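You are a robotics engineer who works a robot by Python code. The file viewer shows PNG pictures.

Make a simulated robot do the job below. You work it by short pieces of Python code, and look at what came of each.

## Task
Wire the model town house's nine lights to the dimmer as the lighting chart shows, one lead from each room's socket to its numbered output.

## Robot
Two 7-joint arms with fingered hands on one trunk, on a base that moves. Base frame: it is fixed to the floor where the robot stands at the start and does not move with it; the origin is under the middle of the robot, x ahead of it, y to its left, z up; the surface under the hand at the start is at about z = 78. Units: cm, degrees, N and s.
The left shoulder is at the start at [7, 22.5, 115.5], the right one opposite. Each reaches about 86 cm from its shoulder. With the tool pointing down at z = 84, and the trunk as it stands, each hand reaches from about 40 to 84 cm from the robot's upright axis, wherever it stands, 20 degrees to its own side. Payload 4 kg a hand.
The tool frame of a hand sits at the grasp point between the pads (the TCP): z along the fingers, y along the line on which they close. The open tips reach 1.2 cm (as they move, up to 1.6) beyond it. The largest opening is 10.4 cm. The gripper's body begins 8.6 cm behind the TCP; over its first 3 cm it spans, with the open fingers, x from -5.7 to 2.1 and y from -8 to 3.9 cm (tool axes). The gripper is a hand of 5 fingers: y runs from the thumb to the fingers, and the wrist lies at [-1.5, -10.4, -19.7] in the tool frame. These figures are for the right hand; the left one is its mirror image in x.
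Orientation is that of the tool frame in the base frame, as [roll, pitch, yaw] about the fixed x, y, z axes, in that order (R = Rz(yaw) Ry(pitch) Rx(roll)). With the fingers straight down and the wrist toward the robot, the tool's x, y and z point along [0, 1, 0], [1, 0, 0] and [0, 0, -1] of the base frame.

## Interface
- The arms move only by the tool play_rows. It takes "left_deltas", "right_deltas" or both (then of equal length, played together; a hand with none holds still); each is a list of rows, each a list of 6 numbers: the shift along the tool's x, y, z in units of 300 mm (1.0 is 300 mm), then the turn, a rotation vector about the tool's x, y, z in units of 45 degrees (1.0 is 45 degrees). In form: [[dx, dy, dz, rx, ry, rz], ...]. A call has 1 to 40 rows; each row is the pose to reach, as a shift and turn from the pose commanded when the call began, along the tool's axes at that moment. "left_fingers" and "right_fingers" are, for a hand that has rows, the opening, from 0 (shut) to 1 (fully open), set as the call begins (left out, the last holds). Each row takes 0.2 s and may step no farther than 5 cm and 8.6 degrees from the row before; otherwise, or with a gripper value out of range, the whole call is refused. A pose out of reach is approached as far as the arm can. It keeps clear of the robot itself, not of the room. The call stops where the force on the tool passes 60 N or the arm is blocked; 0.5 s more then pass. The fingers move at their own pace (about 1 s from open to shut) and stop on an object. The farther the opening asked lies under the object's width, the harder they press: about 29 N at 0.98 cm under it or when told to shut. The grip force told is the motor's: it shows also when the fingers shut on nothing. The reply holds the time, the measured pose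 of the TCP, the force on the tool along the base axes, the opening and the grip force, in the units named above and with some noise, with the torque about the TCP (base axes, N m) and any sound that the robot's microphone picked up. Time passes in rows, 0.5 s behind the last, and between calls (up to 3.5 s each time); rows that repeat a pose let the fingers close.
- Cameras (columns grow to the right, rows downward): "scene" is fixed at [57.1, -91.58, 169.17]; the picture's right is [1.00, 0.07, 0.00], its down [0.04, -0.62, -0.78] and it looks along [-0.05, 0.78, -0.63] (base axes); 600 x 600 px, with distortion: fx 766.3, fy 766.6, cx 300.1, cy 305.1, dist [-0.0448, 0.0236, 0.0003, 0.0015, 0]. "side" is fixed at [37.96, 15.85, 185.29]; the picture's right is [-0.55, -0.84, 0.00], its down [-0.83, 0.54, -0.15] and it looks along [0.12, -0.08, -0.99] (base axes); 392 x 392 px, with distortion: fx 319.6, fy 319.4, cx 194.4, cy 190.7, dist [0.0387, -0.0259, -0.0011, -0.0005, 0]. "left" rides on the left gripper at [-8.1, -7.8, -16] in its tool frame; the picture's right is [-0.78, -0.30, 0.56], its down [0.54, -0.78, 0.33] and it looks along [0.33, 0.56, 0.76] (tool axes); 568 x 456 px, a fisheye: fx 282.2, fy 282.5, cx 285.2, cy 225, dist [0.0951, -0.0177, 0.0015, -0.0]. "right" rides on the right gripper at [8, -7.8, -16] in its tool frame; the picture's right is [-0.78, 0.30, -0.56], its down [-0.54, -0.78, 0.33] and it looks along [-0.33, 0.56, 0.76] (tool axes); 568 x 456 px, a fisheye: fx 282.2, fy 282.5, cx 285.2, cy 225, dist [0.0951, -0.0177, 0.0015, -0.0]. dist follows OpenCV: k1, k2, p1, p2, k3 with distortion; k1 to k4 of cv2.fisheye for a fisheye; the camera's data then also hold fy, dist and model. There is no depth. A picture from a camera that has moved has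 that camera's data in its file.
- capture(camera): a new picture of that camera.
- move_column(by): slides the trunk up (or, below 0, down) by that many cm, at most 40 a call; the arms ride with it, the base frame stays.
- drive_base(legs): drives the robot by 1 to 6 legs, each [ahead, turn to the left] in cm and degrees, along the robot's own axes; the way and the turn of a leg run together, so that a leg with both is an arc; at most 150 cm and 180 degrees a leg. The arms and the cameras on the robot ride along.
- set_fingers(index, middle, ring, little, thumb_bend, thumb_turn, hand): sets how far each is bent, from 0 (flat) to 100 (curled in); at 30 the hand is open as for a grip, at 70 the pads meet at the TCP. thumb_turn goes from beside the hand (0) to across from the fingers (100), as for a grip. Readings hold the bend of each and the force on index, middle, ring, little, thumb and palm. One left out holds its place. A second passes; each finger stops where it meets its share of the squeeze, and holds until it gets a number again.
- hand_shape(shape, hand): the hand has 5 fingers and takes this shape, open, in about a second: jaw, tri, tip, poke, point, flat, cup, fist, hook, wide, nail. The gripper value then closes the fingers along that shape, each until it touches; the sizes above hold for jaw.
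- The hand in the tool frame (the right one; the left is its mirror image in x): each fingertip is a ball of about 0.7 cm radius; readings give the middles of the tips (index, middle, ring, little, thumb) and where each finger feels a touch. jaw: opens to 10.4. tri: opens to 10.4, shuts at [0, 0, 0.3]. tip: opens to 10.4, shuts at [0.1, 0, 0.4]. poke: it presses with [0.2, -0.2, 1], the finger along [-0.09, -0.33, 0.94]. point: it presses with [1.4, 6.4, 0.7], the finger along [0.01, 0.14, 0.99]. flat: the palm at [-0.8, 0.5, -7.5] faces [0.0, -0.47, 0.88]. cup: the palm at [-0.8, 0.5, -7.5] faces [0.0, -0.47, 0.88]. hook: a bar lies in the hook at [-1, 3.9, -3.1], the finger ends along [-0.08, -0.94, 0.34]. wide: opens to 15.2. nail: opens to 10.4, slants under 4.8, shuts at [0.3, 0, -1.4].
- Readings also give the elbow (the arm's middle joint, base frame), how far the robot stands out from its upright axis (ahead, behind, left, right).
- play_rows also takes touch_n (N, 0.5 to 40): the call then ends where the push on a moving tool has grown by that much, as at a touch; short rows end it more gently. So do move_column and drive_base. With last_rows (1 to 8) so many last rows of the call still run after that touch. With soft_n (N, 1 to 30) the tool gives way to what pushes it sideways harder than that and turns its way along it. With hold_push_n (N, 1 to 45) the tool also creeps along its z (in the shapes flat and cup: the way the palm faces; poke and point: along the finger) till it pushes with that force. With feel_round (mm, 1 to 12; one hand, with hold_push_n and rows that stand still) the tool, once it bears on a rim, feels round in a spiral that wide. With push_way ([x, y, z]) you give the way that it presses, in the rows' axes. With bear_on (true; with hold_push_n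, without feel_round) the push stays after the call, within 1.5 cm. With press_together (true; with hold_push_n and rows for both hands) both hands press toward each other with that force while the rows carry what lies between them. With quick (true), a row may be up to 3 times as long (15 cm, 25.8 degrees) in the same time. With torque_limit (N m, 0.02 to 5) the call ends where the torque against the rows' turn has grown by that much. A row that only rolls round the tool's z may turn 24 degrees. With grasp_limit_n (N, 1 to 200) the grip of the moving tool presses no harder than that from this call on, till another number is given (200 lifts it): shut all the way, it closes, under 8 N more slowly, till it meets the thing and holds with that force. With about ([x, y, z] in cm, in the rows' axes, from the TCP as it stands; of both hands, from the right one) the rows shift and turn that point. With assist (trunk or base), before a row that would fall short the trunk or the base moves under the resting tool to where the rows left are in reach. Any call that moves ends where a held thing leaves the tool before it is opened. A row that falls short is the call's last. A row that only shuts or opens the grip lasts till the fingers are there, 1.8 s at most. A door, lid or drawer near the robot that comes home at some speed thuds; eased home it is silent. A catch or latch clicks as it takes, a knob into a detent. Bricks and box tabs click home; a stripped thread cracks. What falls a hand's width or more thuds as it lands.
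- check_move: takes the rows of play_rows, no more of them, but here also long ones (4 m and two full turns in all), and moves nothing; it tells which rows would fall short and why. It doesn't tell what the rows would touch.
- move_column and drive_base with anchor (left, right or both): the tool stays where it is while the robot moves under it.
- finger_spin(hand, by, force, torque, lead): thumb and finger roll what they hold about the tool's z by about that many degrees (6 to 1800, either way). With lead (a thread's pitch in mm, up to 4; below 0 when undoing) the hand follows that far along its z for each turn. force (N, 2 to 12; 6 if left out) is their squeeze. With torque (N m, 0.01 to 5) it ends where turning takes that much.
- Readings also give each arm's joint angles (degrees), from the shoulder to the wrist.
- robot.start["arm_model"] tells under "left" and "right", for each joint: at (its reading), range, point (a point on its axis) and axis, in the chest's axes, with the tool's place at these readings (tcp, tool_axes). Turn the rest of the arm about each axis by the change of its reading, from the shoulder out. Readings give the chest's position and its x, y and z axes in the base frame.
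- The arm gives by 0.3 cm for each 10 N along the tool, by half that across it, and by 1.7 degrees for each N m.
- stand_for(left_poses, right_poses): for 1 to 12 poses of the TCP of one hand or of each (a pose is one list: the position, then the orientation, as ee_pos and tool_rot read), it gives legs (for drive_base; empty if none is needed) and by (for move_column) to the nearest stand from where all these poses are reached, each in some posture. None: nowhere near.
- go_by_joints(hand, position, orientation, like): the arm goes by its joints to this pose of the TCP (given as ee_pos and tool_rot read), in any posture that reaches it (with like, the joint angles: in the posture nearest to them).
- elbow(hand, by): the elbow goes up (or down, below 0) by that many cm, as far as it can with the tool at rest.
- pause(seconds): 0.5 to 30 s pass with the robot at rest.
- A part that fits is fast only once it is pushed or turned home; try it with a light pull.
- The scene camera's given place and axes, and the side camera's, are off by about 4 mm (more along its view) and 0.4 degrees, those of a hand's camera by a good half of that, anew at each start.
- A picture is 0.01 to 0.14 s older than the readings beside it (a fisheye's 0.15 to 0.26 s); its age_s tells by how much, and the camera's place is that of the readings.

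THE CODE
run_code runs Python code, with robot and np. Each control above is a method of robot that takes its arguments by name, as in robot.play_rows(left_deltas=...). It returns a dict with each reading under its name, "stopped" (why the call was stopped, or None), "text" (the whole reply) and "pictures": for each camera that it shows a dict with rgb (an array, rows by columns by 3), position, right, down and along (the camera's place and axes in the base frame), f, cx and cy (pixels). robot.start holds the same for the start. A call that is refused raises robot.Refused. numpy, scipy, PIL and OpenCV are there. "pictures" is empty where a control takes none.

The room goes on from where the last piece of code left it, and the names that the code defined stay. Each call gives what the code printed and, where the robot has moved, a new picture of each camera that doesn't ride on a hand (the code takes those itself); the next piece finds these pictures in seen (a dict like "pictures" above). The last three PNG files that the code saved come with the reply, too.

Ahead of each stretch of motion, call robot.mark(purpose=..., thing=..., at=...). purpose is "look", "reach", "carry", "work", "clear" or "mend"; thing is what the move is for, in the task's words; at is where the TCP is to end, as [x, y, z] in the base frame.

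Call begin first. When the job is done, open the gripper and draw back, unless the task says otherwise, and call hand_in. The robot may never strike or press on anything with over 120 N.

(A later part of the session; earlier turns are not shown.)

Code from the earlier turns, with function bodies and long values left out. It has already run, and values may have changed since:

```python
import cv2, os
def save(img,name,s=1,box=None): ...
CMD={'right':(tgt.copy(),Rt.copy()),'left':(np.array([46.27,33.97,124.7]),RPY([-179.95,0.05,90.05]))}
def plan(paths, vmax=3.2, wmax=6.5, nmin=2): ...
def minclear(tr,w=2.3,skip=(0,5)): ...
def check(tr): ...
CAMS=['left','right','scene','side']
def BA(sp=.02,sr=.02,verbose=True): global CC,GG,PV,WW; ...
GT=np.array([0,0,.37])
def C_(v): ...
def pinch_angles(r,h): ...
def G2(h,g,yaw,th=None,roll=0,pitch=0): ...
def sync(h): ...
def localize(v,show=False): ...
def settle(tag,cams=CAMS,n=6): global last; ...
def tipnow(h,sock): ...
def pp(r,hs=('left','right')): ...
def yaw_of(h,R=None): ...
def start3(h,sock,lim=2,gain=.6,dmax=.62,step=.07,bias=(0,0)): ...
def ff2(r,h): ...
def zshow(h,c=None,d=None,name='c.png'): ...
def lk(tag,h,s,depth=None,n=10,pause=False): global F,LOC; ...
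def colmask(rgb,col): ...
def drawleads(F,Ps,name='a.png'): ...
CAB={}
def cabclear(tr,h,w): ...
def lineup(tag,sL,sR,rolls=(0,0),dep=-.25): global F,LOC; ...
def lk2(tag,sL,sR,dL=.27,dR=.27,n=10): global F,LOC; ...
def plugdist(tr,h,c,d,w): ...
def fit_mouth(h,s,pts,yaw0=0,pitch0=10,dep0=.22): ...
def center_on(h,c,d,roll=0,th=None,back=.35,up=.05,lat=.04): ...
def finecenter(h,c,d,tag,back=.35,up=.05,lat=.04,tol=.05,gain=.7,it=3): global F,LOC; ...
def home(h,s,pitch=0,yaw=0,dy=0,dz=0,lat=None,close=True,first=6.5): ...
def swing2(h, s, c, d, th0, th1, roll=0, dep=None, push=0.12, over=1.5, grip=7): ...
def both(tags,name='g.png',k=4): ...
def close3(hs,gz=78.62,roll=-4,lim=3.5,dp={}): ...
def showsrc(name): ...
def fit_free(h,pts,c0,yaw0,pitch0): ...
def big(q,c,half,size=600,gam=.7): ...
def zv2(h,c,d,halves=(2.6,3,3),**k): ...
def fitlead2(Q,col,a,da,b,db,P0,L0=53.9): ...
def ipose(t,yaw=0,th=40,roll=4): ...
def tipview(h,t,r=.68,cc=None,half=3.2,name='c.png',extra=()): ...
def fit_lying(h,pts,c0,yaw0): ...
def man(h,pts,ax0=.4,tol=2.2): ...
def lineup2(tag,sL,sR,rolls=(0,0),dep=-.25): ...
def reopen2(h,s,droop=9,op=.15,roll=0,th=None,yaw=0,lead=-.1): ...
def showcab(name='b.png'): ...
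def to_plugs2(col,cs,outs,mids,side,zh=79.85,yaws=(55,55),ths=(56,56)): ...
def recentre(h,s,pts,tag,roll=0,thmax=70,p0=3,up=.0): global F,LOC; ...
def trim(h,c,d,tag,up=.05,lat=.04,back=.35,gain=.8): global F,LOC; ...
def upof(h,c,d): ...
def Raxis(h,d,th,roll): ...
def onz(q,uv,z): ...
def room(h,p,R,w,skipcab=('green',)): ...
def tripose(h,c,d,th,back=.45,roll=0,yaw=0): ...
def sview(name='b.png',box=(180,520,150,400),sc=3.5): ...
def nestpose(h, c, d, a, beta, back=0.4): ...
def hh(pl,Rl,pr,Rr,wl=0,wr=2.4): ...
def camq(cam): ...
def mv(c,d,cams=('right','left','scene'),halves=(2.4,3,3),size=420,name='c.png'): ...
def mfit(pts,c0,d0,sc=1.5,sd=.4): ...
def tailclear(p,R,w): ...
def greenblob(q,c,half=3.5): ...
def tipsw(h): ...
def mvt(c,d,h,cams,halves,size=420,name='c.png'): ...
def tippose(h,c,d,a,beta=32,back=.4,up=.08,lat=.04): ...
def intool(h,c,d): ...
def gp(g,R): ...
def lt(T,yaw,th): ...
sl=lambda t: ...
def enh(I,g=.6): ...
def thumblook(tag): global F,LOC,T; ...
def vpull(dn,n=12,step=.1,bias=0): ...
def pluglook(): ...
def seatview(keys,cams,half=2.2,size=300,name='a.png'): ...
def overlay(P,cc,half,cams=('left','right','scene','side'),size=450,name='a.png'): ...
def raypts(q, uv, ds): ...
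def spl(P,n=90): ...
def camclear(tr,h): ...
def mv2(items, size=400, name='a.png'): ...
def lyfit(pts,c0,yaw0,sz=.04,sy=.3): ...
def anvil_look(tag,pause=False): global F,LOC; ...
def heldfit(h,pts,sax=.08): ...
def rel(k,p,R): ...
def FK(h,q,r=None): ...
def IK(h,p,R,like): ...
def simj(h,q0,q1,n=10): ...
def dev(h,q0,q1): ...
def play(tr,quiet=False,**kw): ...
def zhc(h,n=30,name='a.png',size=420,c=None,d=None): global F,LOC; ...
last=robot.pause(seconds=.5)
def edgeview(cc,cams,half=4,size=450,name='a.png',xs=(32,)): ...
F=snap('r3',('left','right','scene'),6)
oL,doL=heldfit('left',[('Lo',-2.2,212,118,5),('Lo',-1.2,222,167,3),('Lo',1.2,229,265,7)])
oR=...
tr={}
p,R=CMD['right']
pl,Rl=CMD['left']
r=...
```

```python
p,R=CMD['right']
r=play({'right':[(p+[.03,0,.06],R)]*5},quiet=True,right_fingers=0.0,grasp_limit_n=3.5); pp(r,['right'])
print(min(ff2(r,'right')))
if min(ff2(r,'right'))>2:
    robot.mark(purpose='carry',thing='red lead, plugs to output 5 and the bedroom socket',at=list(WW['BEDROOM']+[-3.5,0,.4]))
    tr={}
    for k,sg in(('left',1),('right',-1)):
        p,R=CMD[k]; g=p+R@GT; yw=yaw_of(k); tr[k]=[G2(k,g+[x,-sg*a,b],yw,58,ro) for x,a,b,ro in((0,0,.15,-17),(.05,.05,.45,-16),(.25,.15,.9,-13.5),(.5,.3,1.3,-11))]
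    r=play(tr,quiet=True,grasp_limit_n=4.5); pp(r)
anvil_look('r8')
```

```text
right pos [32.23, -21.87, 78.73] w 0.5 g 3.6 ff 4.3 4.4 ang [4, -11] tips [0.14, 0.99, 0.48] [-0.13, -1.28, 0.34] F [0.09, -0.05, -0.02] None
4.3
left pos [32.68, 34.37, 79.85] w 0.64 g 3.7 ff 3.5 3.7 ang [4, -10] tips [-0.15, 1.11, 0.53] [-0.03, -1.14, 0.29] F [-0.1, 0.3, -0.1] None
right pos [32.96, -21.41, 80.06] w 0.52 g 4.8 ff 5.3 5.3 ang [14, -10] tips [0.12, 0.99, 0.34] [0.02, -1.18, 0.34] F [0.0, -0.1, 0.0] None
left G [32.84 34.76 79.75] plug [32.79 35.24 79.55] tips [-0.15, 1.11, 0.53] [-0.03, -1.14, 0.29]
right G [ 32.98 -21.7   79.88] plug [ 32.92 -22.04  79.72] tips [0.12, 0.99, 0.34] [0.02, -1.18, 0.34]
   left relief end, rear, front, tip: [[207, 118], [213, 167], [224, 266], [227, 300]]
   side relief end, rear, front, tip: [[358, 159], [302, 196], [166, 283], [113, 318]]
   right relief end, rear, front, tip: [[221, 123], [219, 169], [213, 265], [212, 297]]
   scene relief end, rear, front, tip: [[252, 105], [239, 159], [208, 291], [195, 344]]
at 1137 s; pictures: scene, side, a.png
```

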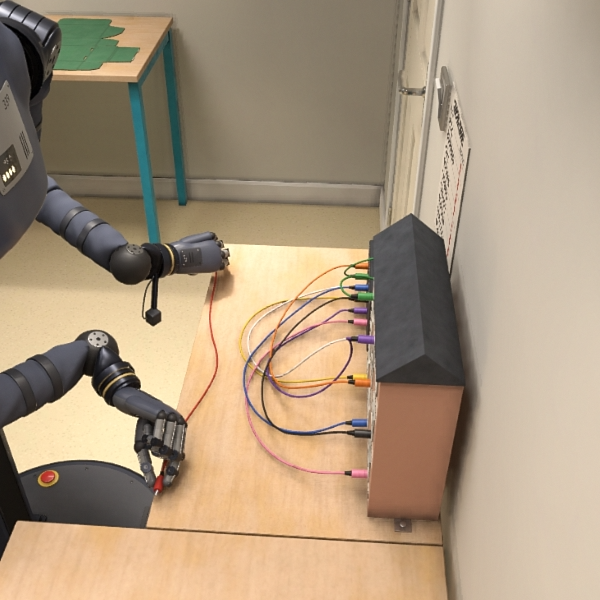

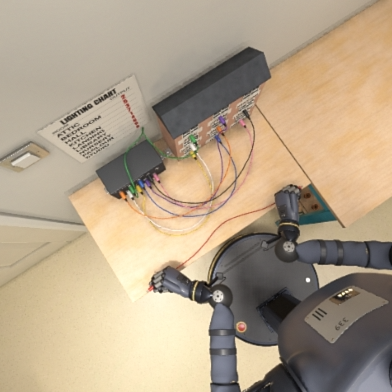

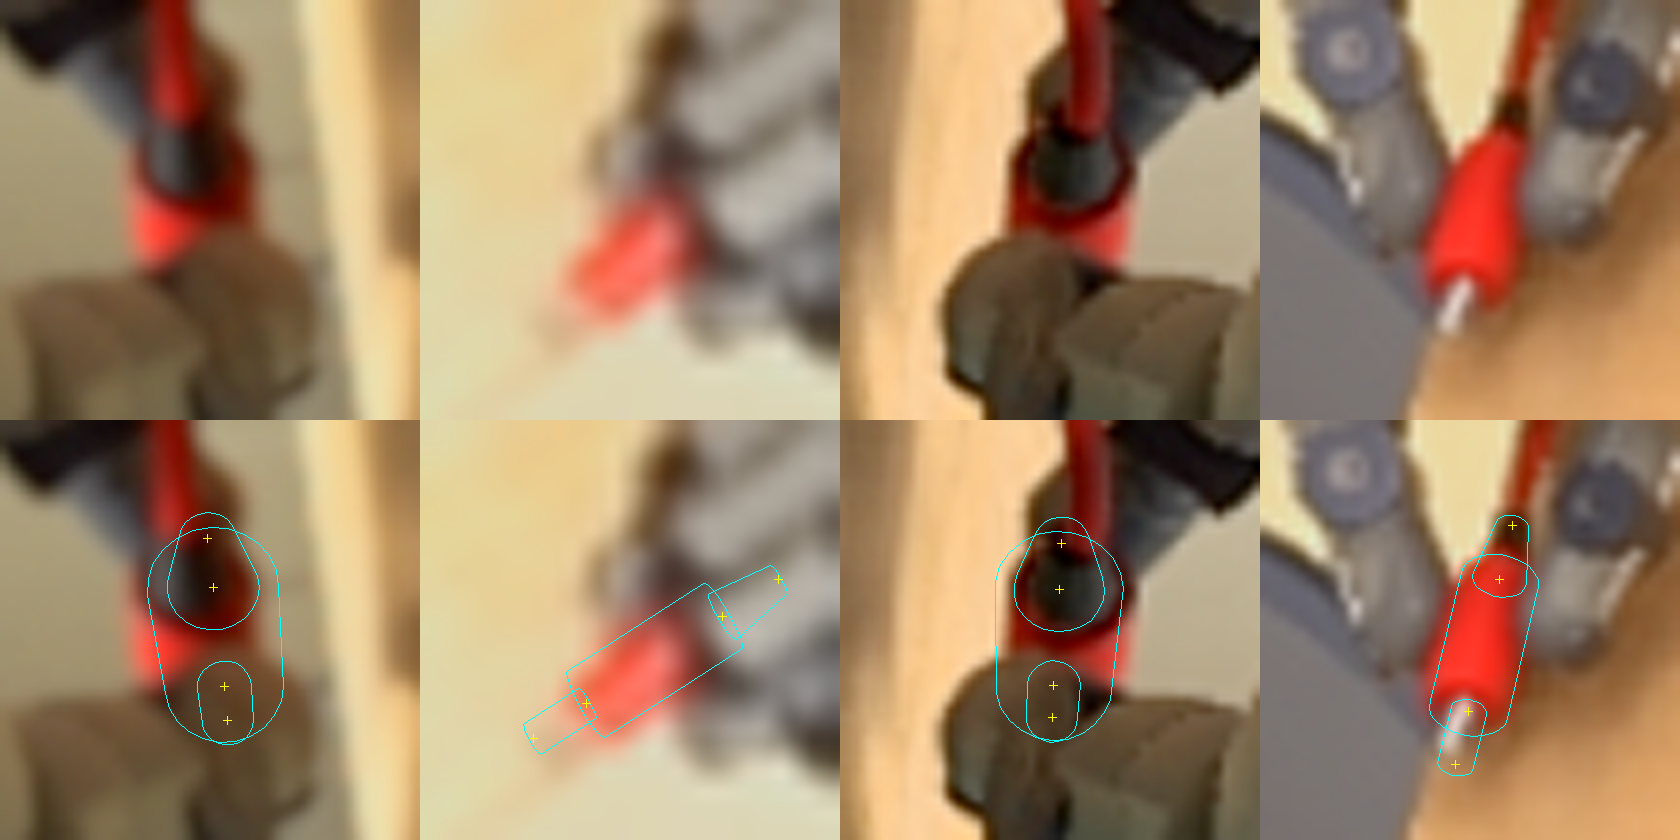

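```python
oL,doL=heldfit('left',[('Lo',-2.2,182,115,6),('Lo',-1.2,192,167,3),('Lo',1.2,200,265,8)])
oR,doR=heldfit('right',[('Ro',-2.2,243,122,6),('Ro',-1.2,231,172,3),('Ro',1.2,226,265,8),('Rs',1.2,203,283,5),('Rs',2.15,187,330,5)])
Q=[C_(F['scene']),C_(F['side'])]
CAB['black']=spl([WW[4]+[-3.4,0,0],[55,15.8,83.8],[49.5,11,81.5],[46,3,80.8],[46,-5,81.5],[49,-13,84.5],[54,-18,88],WW['LIBRARY']+[-3.4,0,0]])
sync('left'); sync('right')
eL=WW[5]+[-3.3,0,.15]; eR=WW['BEDROOM']+[-3.3,0,.15]
W={'left':[G2('left',[34,32.8,85.5],82,roll=-4),G2('left',[37,27.5,95],66),G2('left',[45,19.5,96.5],38),G2('left',[52.5,14.4,92.5],10,roll=3),G2('left',[57,13.4,87.8],2,roll=4),G2('left',eL,0,roll=4)],
   'right':[G2('right',[34,-21.3,85.5],-82,roll=-4),G2('right',[37,-20.8,95.5],-66),G2('right',[45,-20.6,100.5],-38),G2('right',[52.5,-20.1,100.5],-10),G2('right',[57,-19.6,99.1],-2),G2('right',eR,0)]}
tr=plan(W,vmax=2.3,wmax=5.5)
for k in tr: tr[k].append(tr[k][-1])
c_=check(tr); print(len(tr['left']),c_,minclear(tr,.7),[cabclear(tr,k,.7) for k in tr],[camclear(tr,k) for k in tr])
for a,b in list(zip(tr['left'],tr['right']))[::3]:
    (A,da),(B,db)=rel('left',*a),rel('right',*b); print(A.round(1),B.round(1),np.linalg.norm(A-B).round(1),(np.linalg.norm(A-3*da-B+3*db)+6).round(1))
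for ro in(0,4,8): print(ro,room('left',*G2('left',WW[5]+[-1.65,0,.1],0,54,ro),1.65,skipcab=()))
print(room('right',*G2('right',WW['BEDROOM']+[-1.55,0,.1],0,55,0),1.65,skipcab=()))
```

```text
left res [ 0.5  0.4 -0.3 -0.2  0.5  0.3 -0.1  0.4  0.7 -0.1  0.1] c [32.8  35.23 79.73] yaw,pitch [89.3 -0.2]
   in tool: across -0.05 up -0.01 pinch behind middle 0.47  angle to fingers 31.8  yaw 0.6
right res [-1.1  0.2  0.7 -0.2 -0.   0.8  0.  -0.3  0.5  1.  -0.7 -0.2  0.5 -0.3  0. ] c [ 32.87 -21.98  79.85] yaw,pitch [-89.9   0.4]
   in tool: across -0.11 up -0.01 pinch behind middle 0.28  angle to fingers 32.2  yaw 0.1
29 every row is in reach {'left': {'dimmer': (3.92, 1, 27), 'table': (2.82, 6, 0)}, 'right': {'house': (3.92, 1, 27), 'roof': (3.65, 11, 27), 'table': (2.86, 6, 0)}} [{'black': (1.12, 27, [58.0, 17.0, 85.0])}, {}] [{}, {}]
[32.9 32.8 80.6] [ 33.  -19.7  80.7] 52.5 52.5
[33.5 31.6 84.3] [ 33.4 -19.5  84.3] 51.0 51.1
[34.4 29.5 89.5] [ 34.3 -19.2  89.3] 48.7 48.9
[35.9 26.5 94.7] [ 35.8 -19.1  94.9] 45.6 46.0
[39.5 22.1 96.1] [ 39.3 -19.2  98.8] 41.5 42.7
[44.3 18.  96.4] [ 44.1 -19.6 100.5] 37.7 40.3
[48.3 15.2 94.4] [ 48.1 -19.8 100.5] 35.5 39.7
[52.1 13.8 91.3] [ 51.9 -19.8 100.3] 34.9 40.2
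[55.5 13.4 87.5] [ 55.3 -19.6  99. ] 35.0 40.8
[58.  13.4 85.3] [ 57.8 -19.5  98.3] 35.4 41.4
0 {4: 0.26, 'black': 0.6}
4 {4: 0.36, 'black': 0.77}
8 {4: 0.46}
{}
at 1137 s; pictures: scene, side
```

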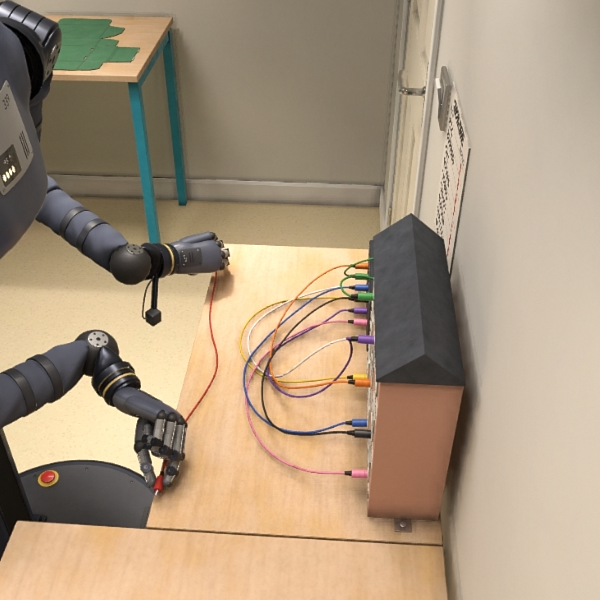

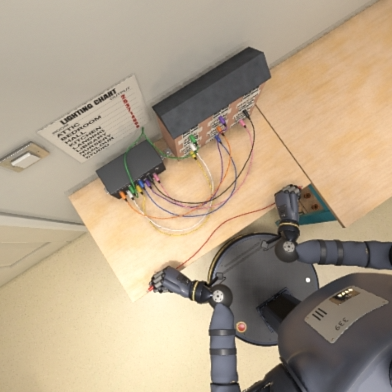

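```python
r=play(tr,quiet=True,grasp_limit_n=4.5); pp(r); print([np.round(r[k+'_joint angles']) for k in tr])
F=settle('r9',CAMS,10); LOC={k:localize(F[k],True) for k in('left','right')}
for k,s,nm in(('left',5,'b.png'),('right','BEDROOM','c.png')): print(k,tipnow(k,s),LOC[k][1].round(2),CMD[k][0].round(2)); zshow(k,name=nm)
save(np.hstack([cv2.resize(F[k]['rgb'],None,fx=1.5,fy=1.5) for k in('left','right')]),'a.png')
```

```text
left pos [59.49, 13.43, 85.52] w 0.64 g 3.2 ff 3.4 3.3 ang [-13, 3] tips [-0.15, 1.11, 0.53] [0.11, -1.19, 0.34] F [-0.2, -0.2, 0.8] None
right pos [59.37, -19.51, 98.76] w 0.48 g 4.4 ff 5.1 5.2 ang [-2, 0] tips [0.12, 0.99, 0.34] [0.02, -1.18, 0.34] F [-0.4, 0.0, -0.2] None
[array([ 34.,  43., -66.,  93.,  27., -14., -47.]), array([ 47.,  61., -68., 108.,  54., -16., -57.])]
  localize left [ 0.06 -0.01  0.08  0.   -0.04 -0.05] 14 pts, median err 0.4 max 1.1
  localize right [-0.08 -0.03  0.07 -0.03 -0.02  0.09] 15 pts, median err 0.14 max 0.4
left [-0.56  0.16  0.13] [59.56 13.48 85.47] [59.45 13.34 85.47]
   left relief end, rear, front, tip: [[208, 110], [215, 168], [230, 286], [235, 327]]
   right relief end, rear, front, tip: [[223, 39], [221, 125], [215, 326], [214, 403]]
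   scene relief end, rear, front, tip: [[42, 210], [128, 215], [334, 226], [416, 230]]
right [-0.89 -0.3   0.33] [ 59.38 -19.53  98.67] [ 59.4  -19.34  98.49]
   right relief end, rear, front, tip: [[224, 113], [220, 172], [211, 294], [208, 335]]
   left relief end, rear, front, tip: [[132, 32], [175, 120], [276, 323], [316, 400]]
   scene relief end, rear, front, tip: [[18, 209], [108, 213], [324, 223], [409, 226]]
at 1144 s; pictures: scene, side, b.png, c.png, a.png
```

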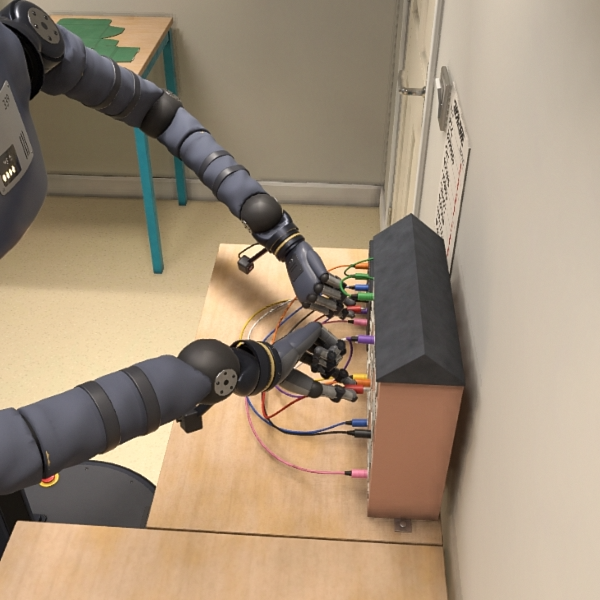

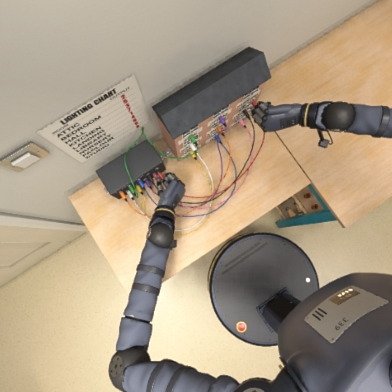

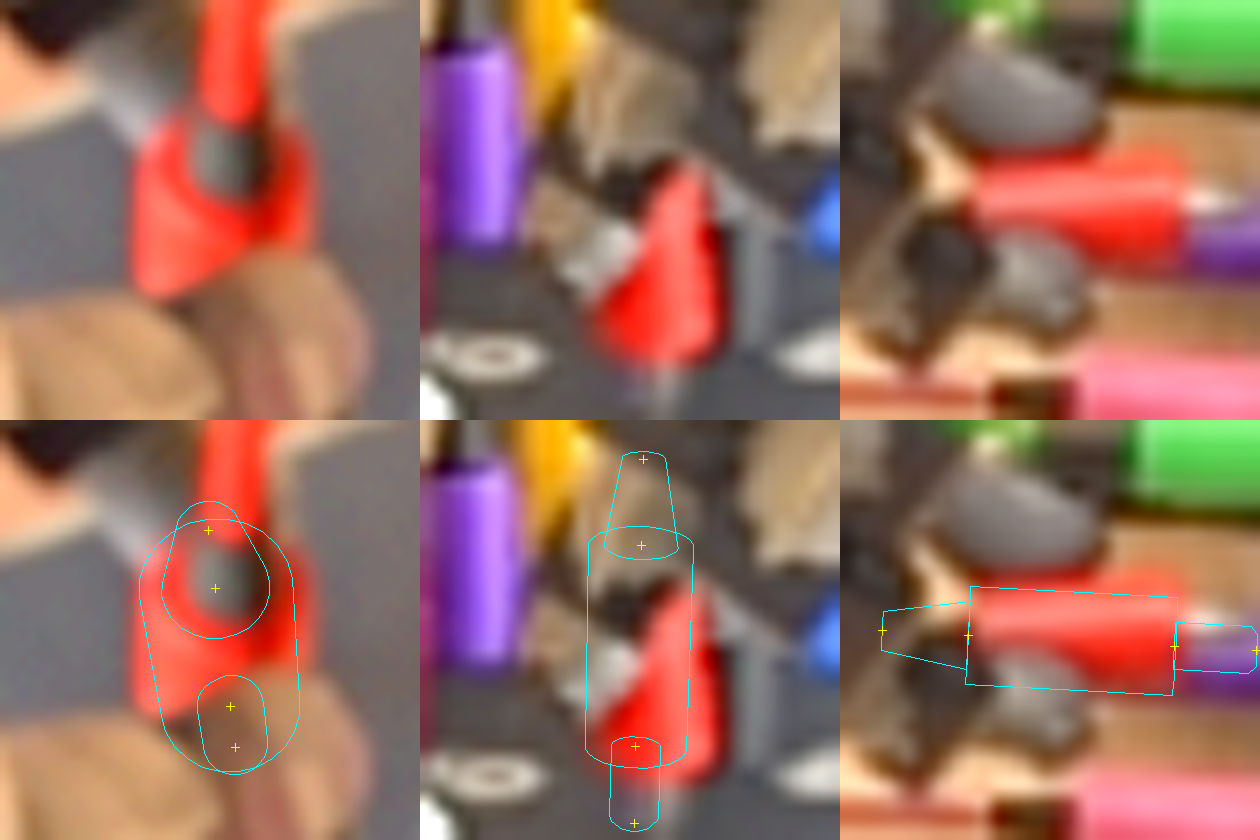

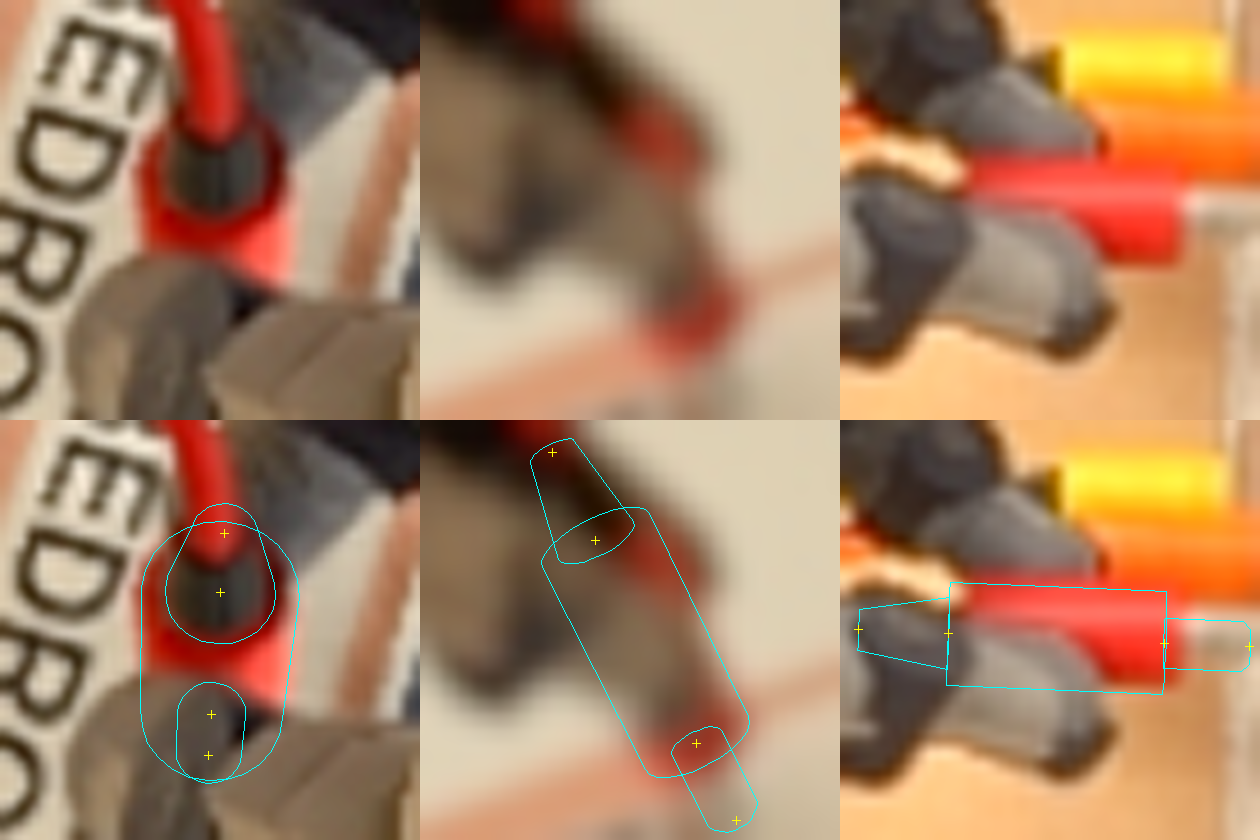

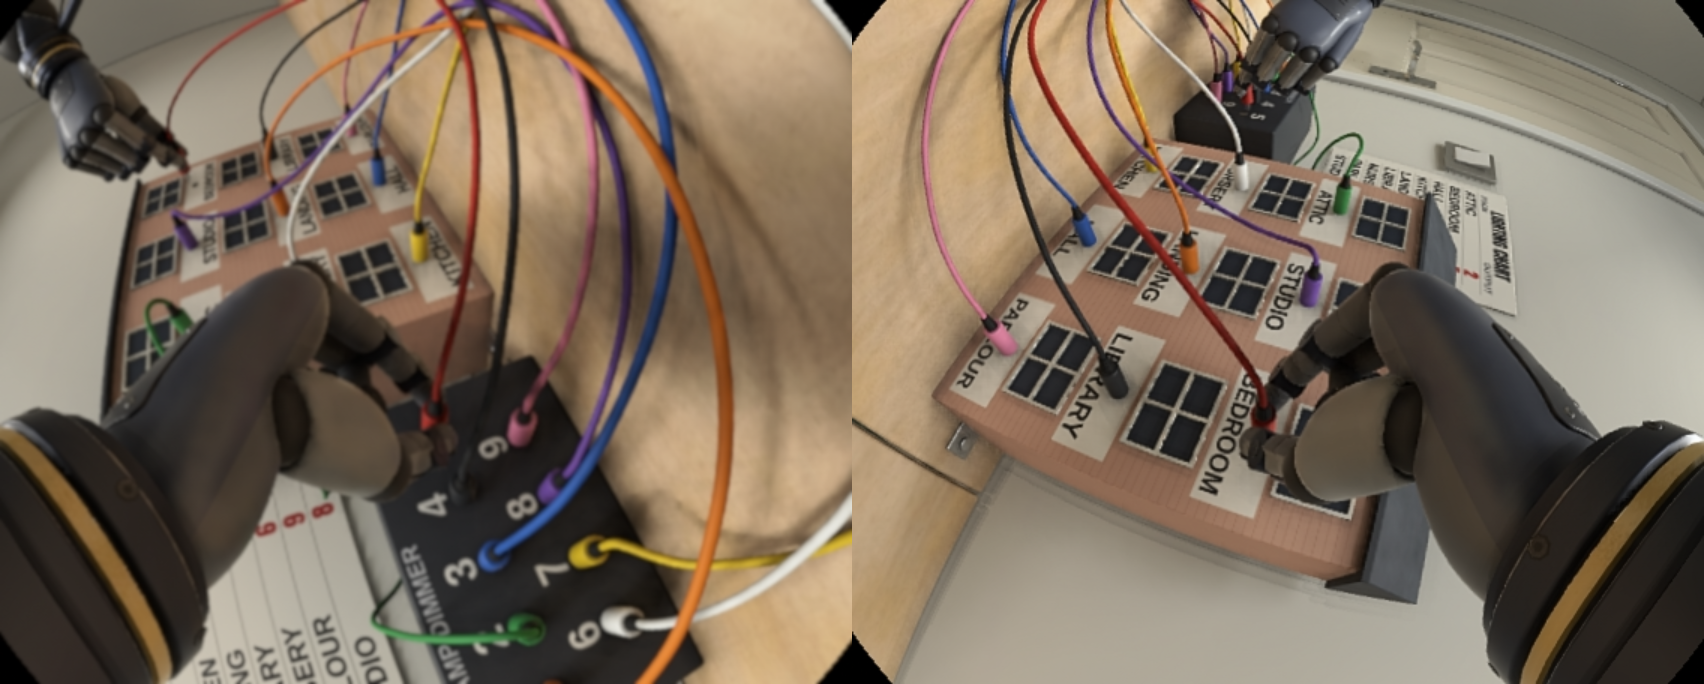

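```python
cL,dL=man('left',[('left',-2.2,233,102,5),('left',-1.2,228,163,3),('left',1.2,212,278,7),('right',1.2,238,345,8),('right',2.15,244,412,9),('scene',-1.2,135,202,9),('scene',1.2,343,208,6)],.47); print(upof('left',cL,dL),tipnow('left',5)); zshow('left',name='b.png')
cR,dR=man('right',[('right',-2.2,213,122,5),('right',-1.2,213,178,3),('right',1.2,217,295,7),('scene',-1.2,128,207,8),('scene',1.2,342,214,5)],.4); print(upof('right',cR,dR),tipnow('right','BEDROOM')); zshow('right',name='c.png')
```

```text
left x [0.08 0.04 0.2  1.5  5.55] sd [0.04 0.03 0.02 1.07 0.89] res [ 0.3  0.3 -0.4  0.  -0.1  1.1 -0.2 -0.9 -0.3  0.5 -0.2  1.4 -0.4  0.8  0.2  0.4  1.   0.3  0.7] 
   c [60.41 13.48 85.28] yaw,pitch [-1.9  5.5] tip [62.55 13.41 85.49]
   plug from G: across 0.00 (want .04) up -0.04 (want -.05) pinch behind middle 0.53
(np.float64(-0.04203763692300938), np.float64(0.0021244817831223956)) [-0.52  0.06  0.36]
   left relief end, rear, front, tip: [[234, 113], [227, 172], [211, 295], [206, 337]]
   right relief end, rear, front, tip: [[205, 29], [211, 117], [224, 322], [229, 400]]
   scene relief end, rear, front, tip: [[32, 225], [118, 224], [325, 222], [407, 221]]
right x [0.1  0.02 0.16 1.34 1.85] sd [0.05 0.03 0.03 1.04 1.01] res [-0.1 -0.1  0.2  0.  -0.2 -0.1 -0.2  0.7  0.1  0.1  0.3  0.2  0.8  0.2  0.2] 
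   c [ 60.18 -19.59  98.45] yaw,pitch [1.3 2. ] tip [ 62.33 -19.54  98.52]
   plug from G: across -0.07 (want .04) up -0.04 (want -.05) pinch behind middle 0.48
(np.float64(-0.04111307016691812), np.float64(-0.06610033418263793)) [-0.68 -0.2   0.37]
   right relief end, rear, front, tip: [[213, 112], [214, 169], [216, 285], [217, 325]]
   left relief end, rear, front, tip: [[134, 33], [174, 122], [268, 329], [304, 408]]
   scene relief end, rear, front, tip: [[25, 215], [115, 215], [331, 217], [416, 218]]
at 1144 s; pictures: b.png, c.png
```

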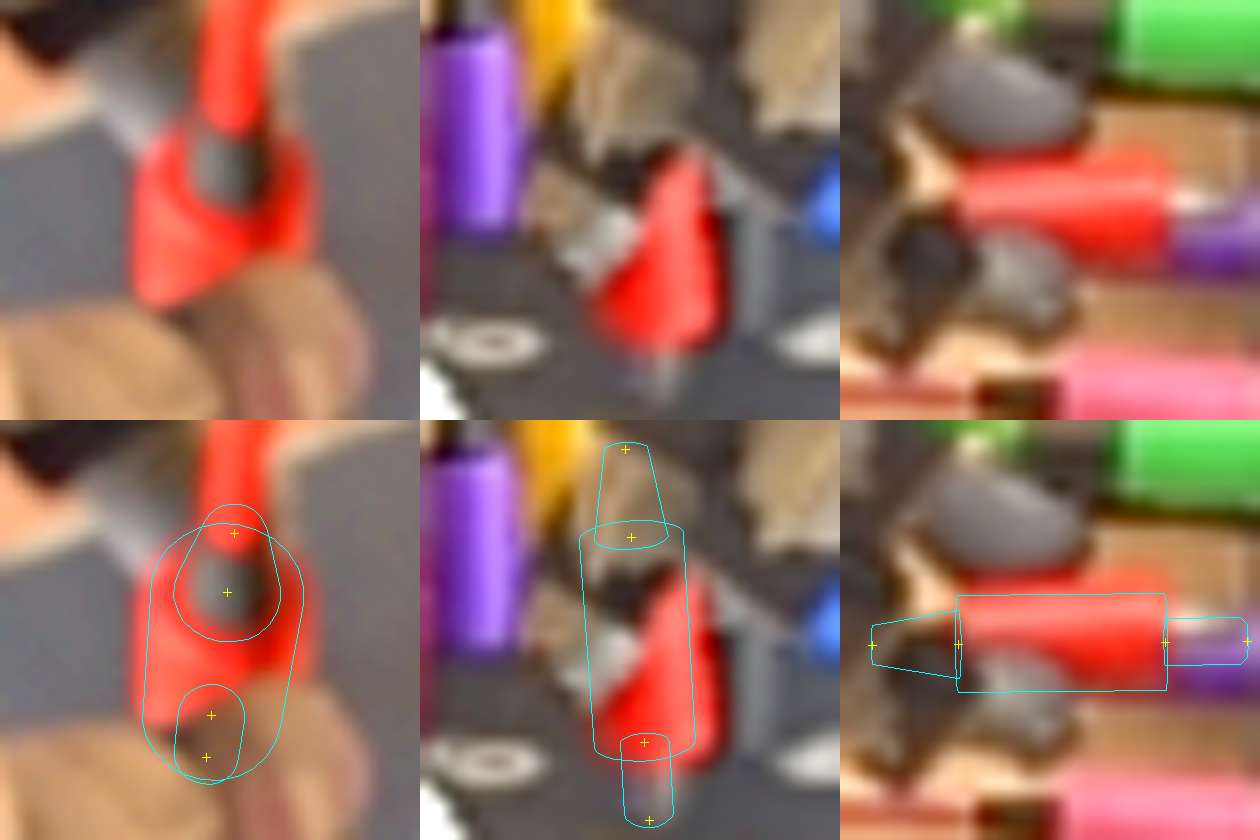

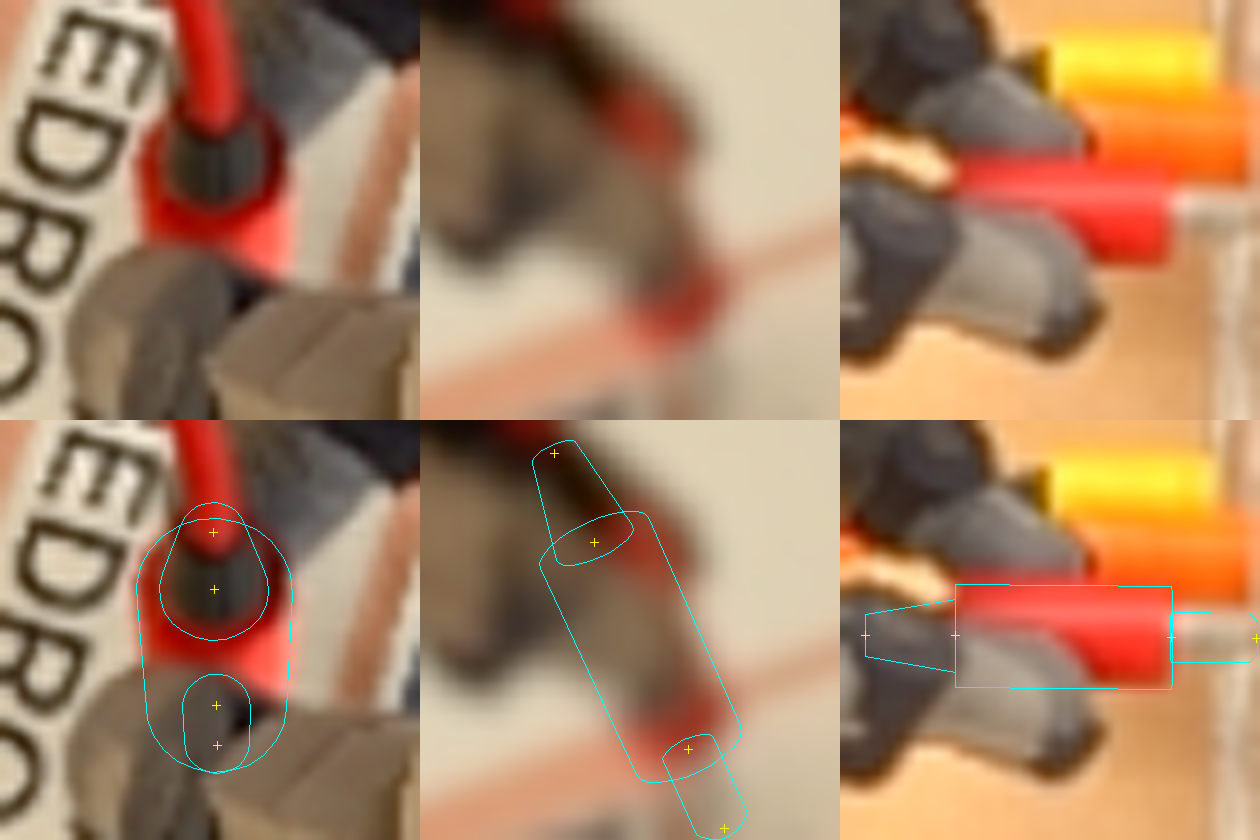

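```python
sync('left'); sync('right')
robot.mark(purpose='carry',thing='red lead, plugs into output 5 and the bedroom socket',at=list(CMD['right'][0]+[1.0,.2,-.3]))
lineup2('r10',5,'BEDROOM',(4,0),dep=-.27)
```

```text
left move [ 0.26 -0.15 -0.07] turn 5.8
right move [ 0.42  0.26 -0.27] turn 2.3
left tip [-0.32 -0.09  0.09] tool [59.77 13.24 85.49] cmd [59.82 13.32 85.39] reading [59.85, 13.26, 85.46] (3.3, 3.4)
   left relief end, rear, front, tip: [[234, 113], [227, 172], [211, 295], [206, 337]]
   right relief end, rear, front, tip: [[222, 42], [223, 124], [226, 315], [228, 388]]
   scene relief end, rear, front, tip: [[33, 215], [119, 219], [326, 228], [408, 232]]
right tip [-0.31  0.11 -0.  ] tool [ 59.77 -19.16  98.38] cmd [ 59.81 -19.27  98.4 ] reading [59.83, -19.12, 98.31] (5.2, 5.2)
   right relief end, rear, front, tip: [[213, 112], [214, 169], [216, 285], [217, 325]]
   left relief end, rear, front, tip: [[153, 31], [185, 120], [262, 323], [291, 401]]
   scene relief end, rear, front, tip: [[24, 206], [113, 210], [328, 220], [413, 224]]
at 1145 s; pictures: scene, side, b.png, c.png
```

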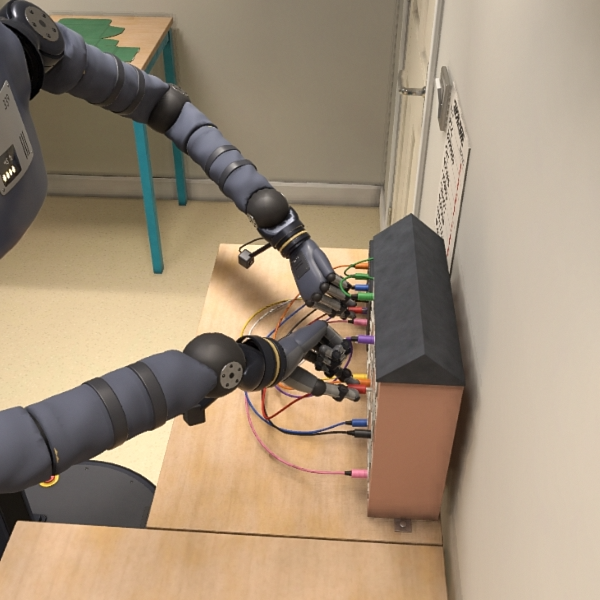

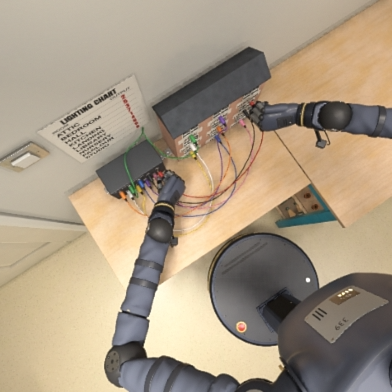

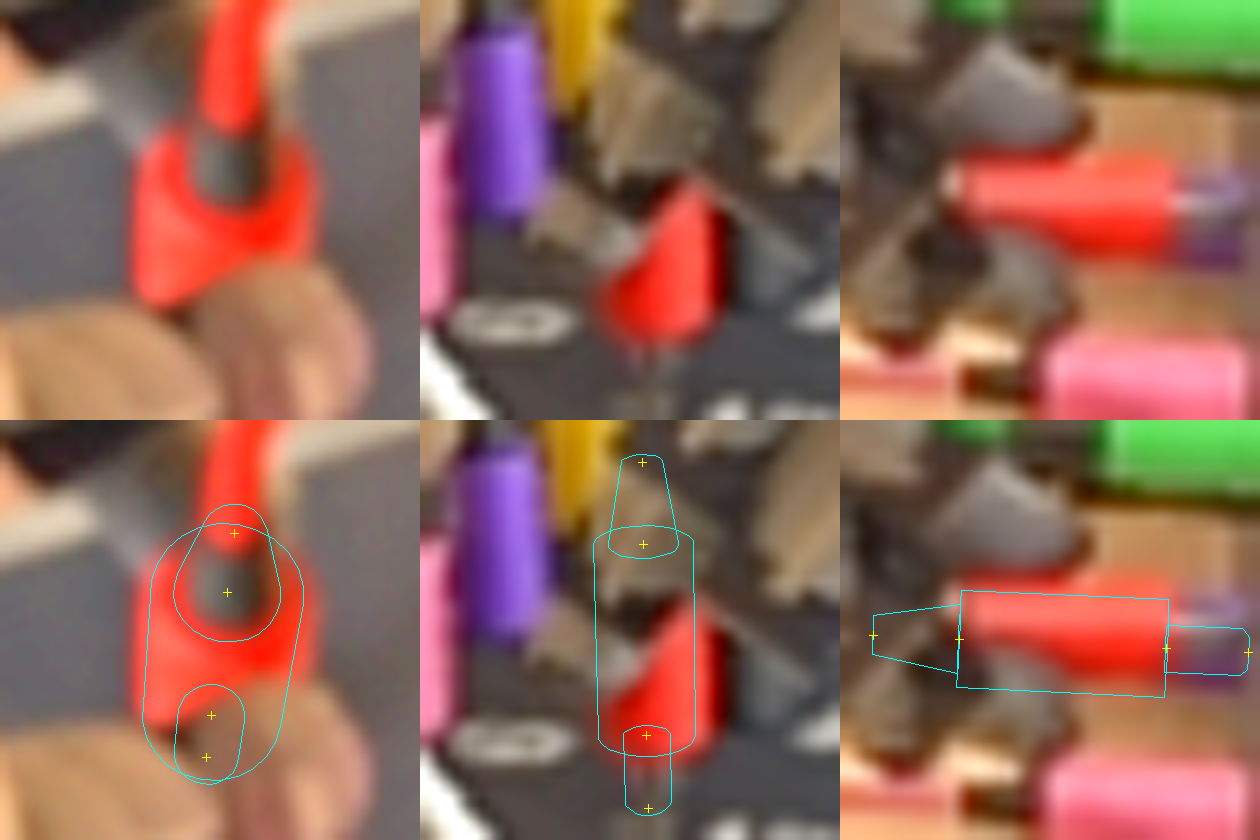

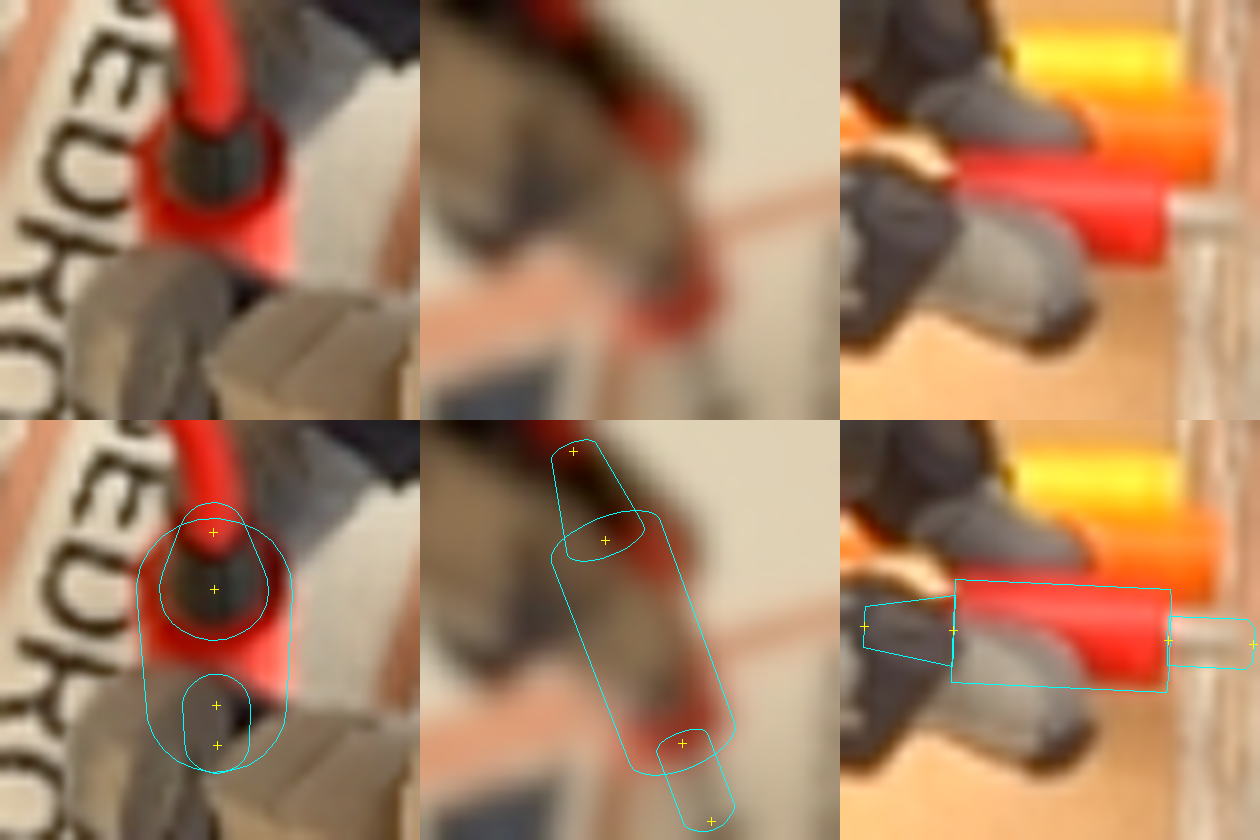

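```python
h='right'
start3(h,'BEDROOM',lim=2.2,gain=.6,dmax=.5)
lk('r11',h,'BEDROOM'); print(pinch_angles(last,h))
```

```text
right start: row depth 0.49 depth by reading 0.34 moved [ 0.65 -0.01  0.06] F [-1.1, 0.5, -0.3] ff 5.5 5.0 tips [0.07, 1.16, 0.52] [0.01, -1.13, 0.31]  the force on the tool changed by as much as 
right rigid tip [ 0.31  0.05 -0.01] tool [ 60.38 -19.22  98.38] reading [60.48, -19.13, 98.37] cmd [ 60.5  -19.33  98.4 ]
   right relief end, rear, front, tip: [[213, 112], [214, 169], [216, 285], [217, 325]]
   left relief end, rear, front, tip: [[150, 40], [182, 127], [258, 328], [288, 404]]
   scene relief end, rear, front, tip: [[20, 213], [110, 217], [325, 227], [410, 231]]
[-2, -3]
at 1148 s; pictures: scene, side, c.png
```

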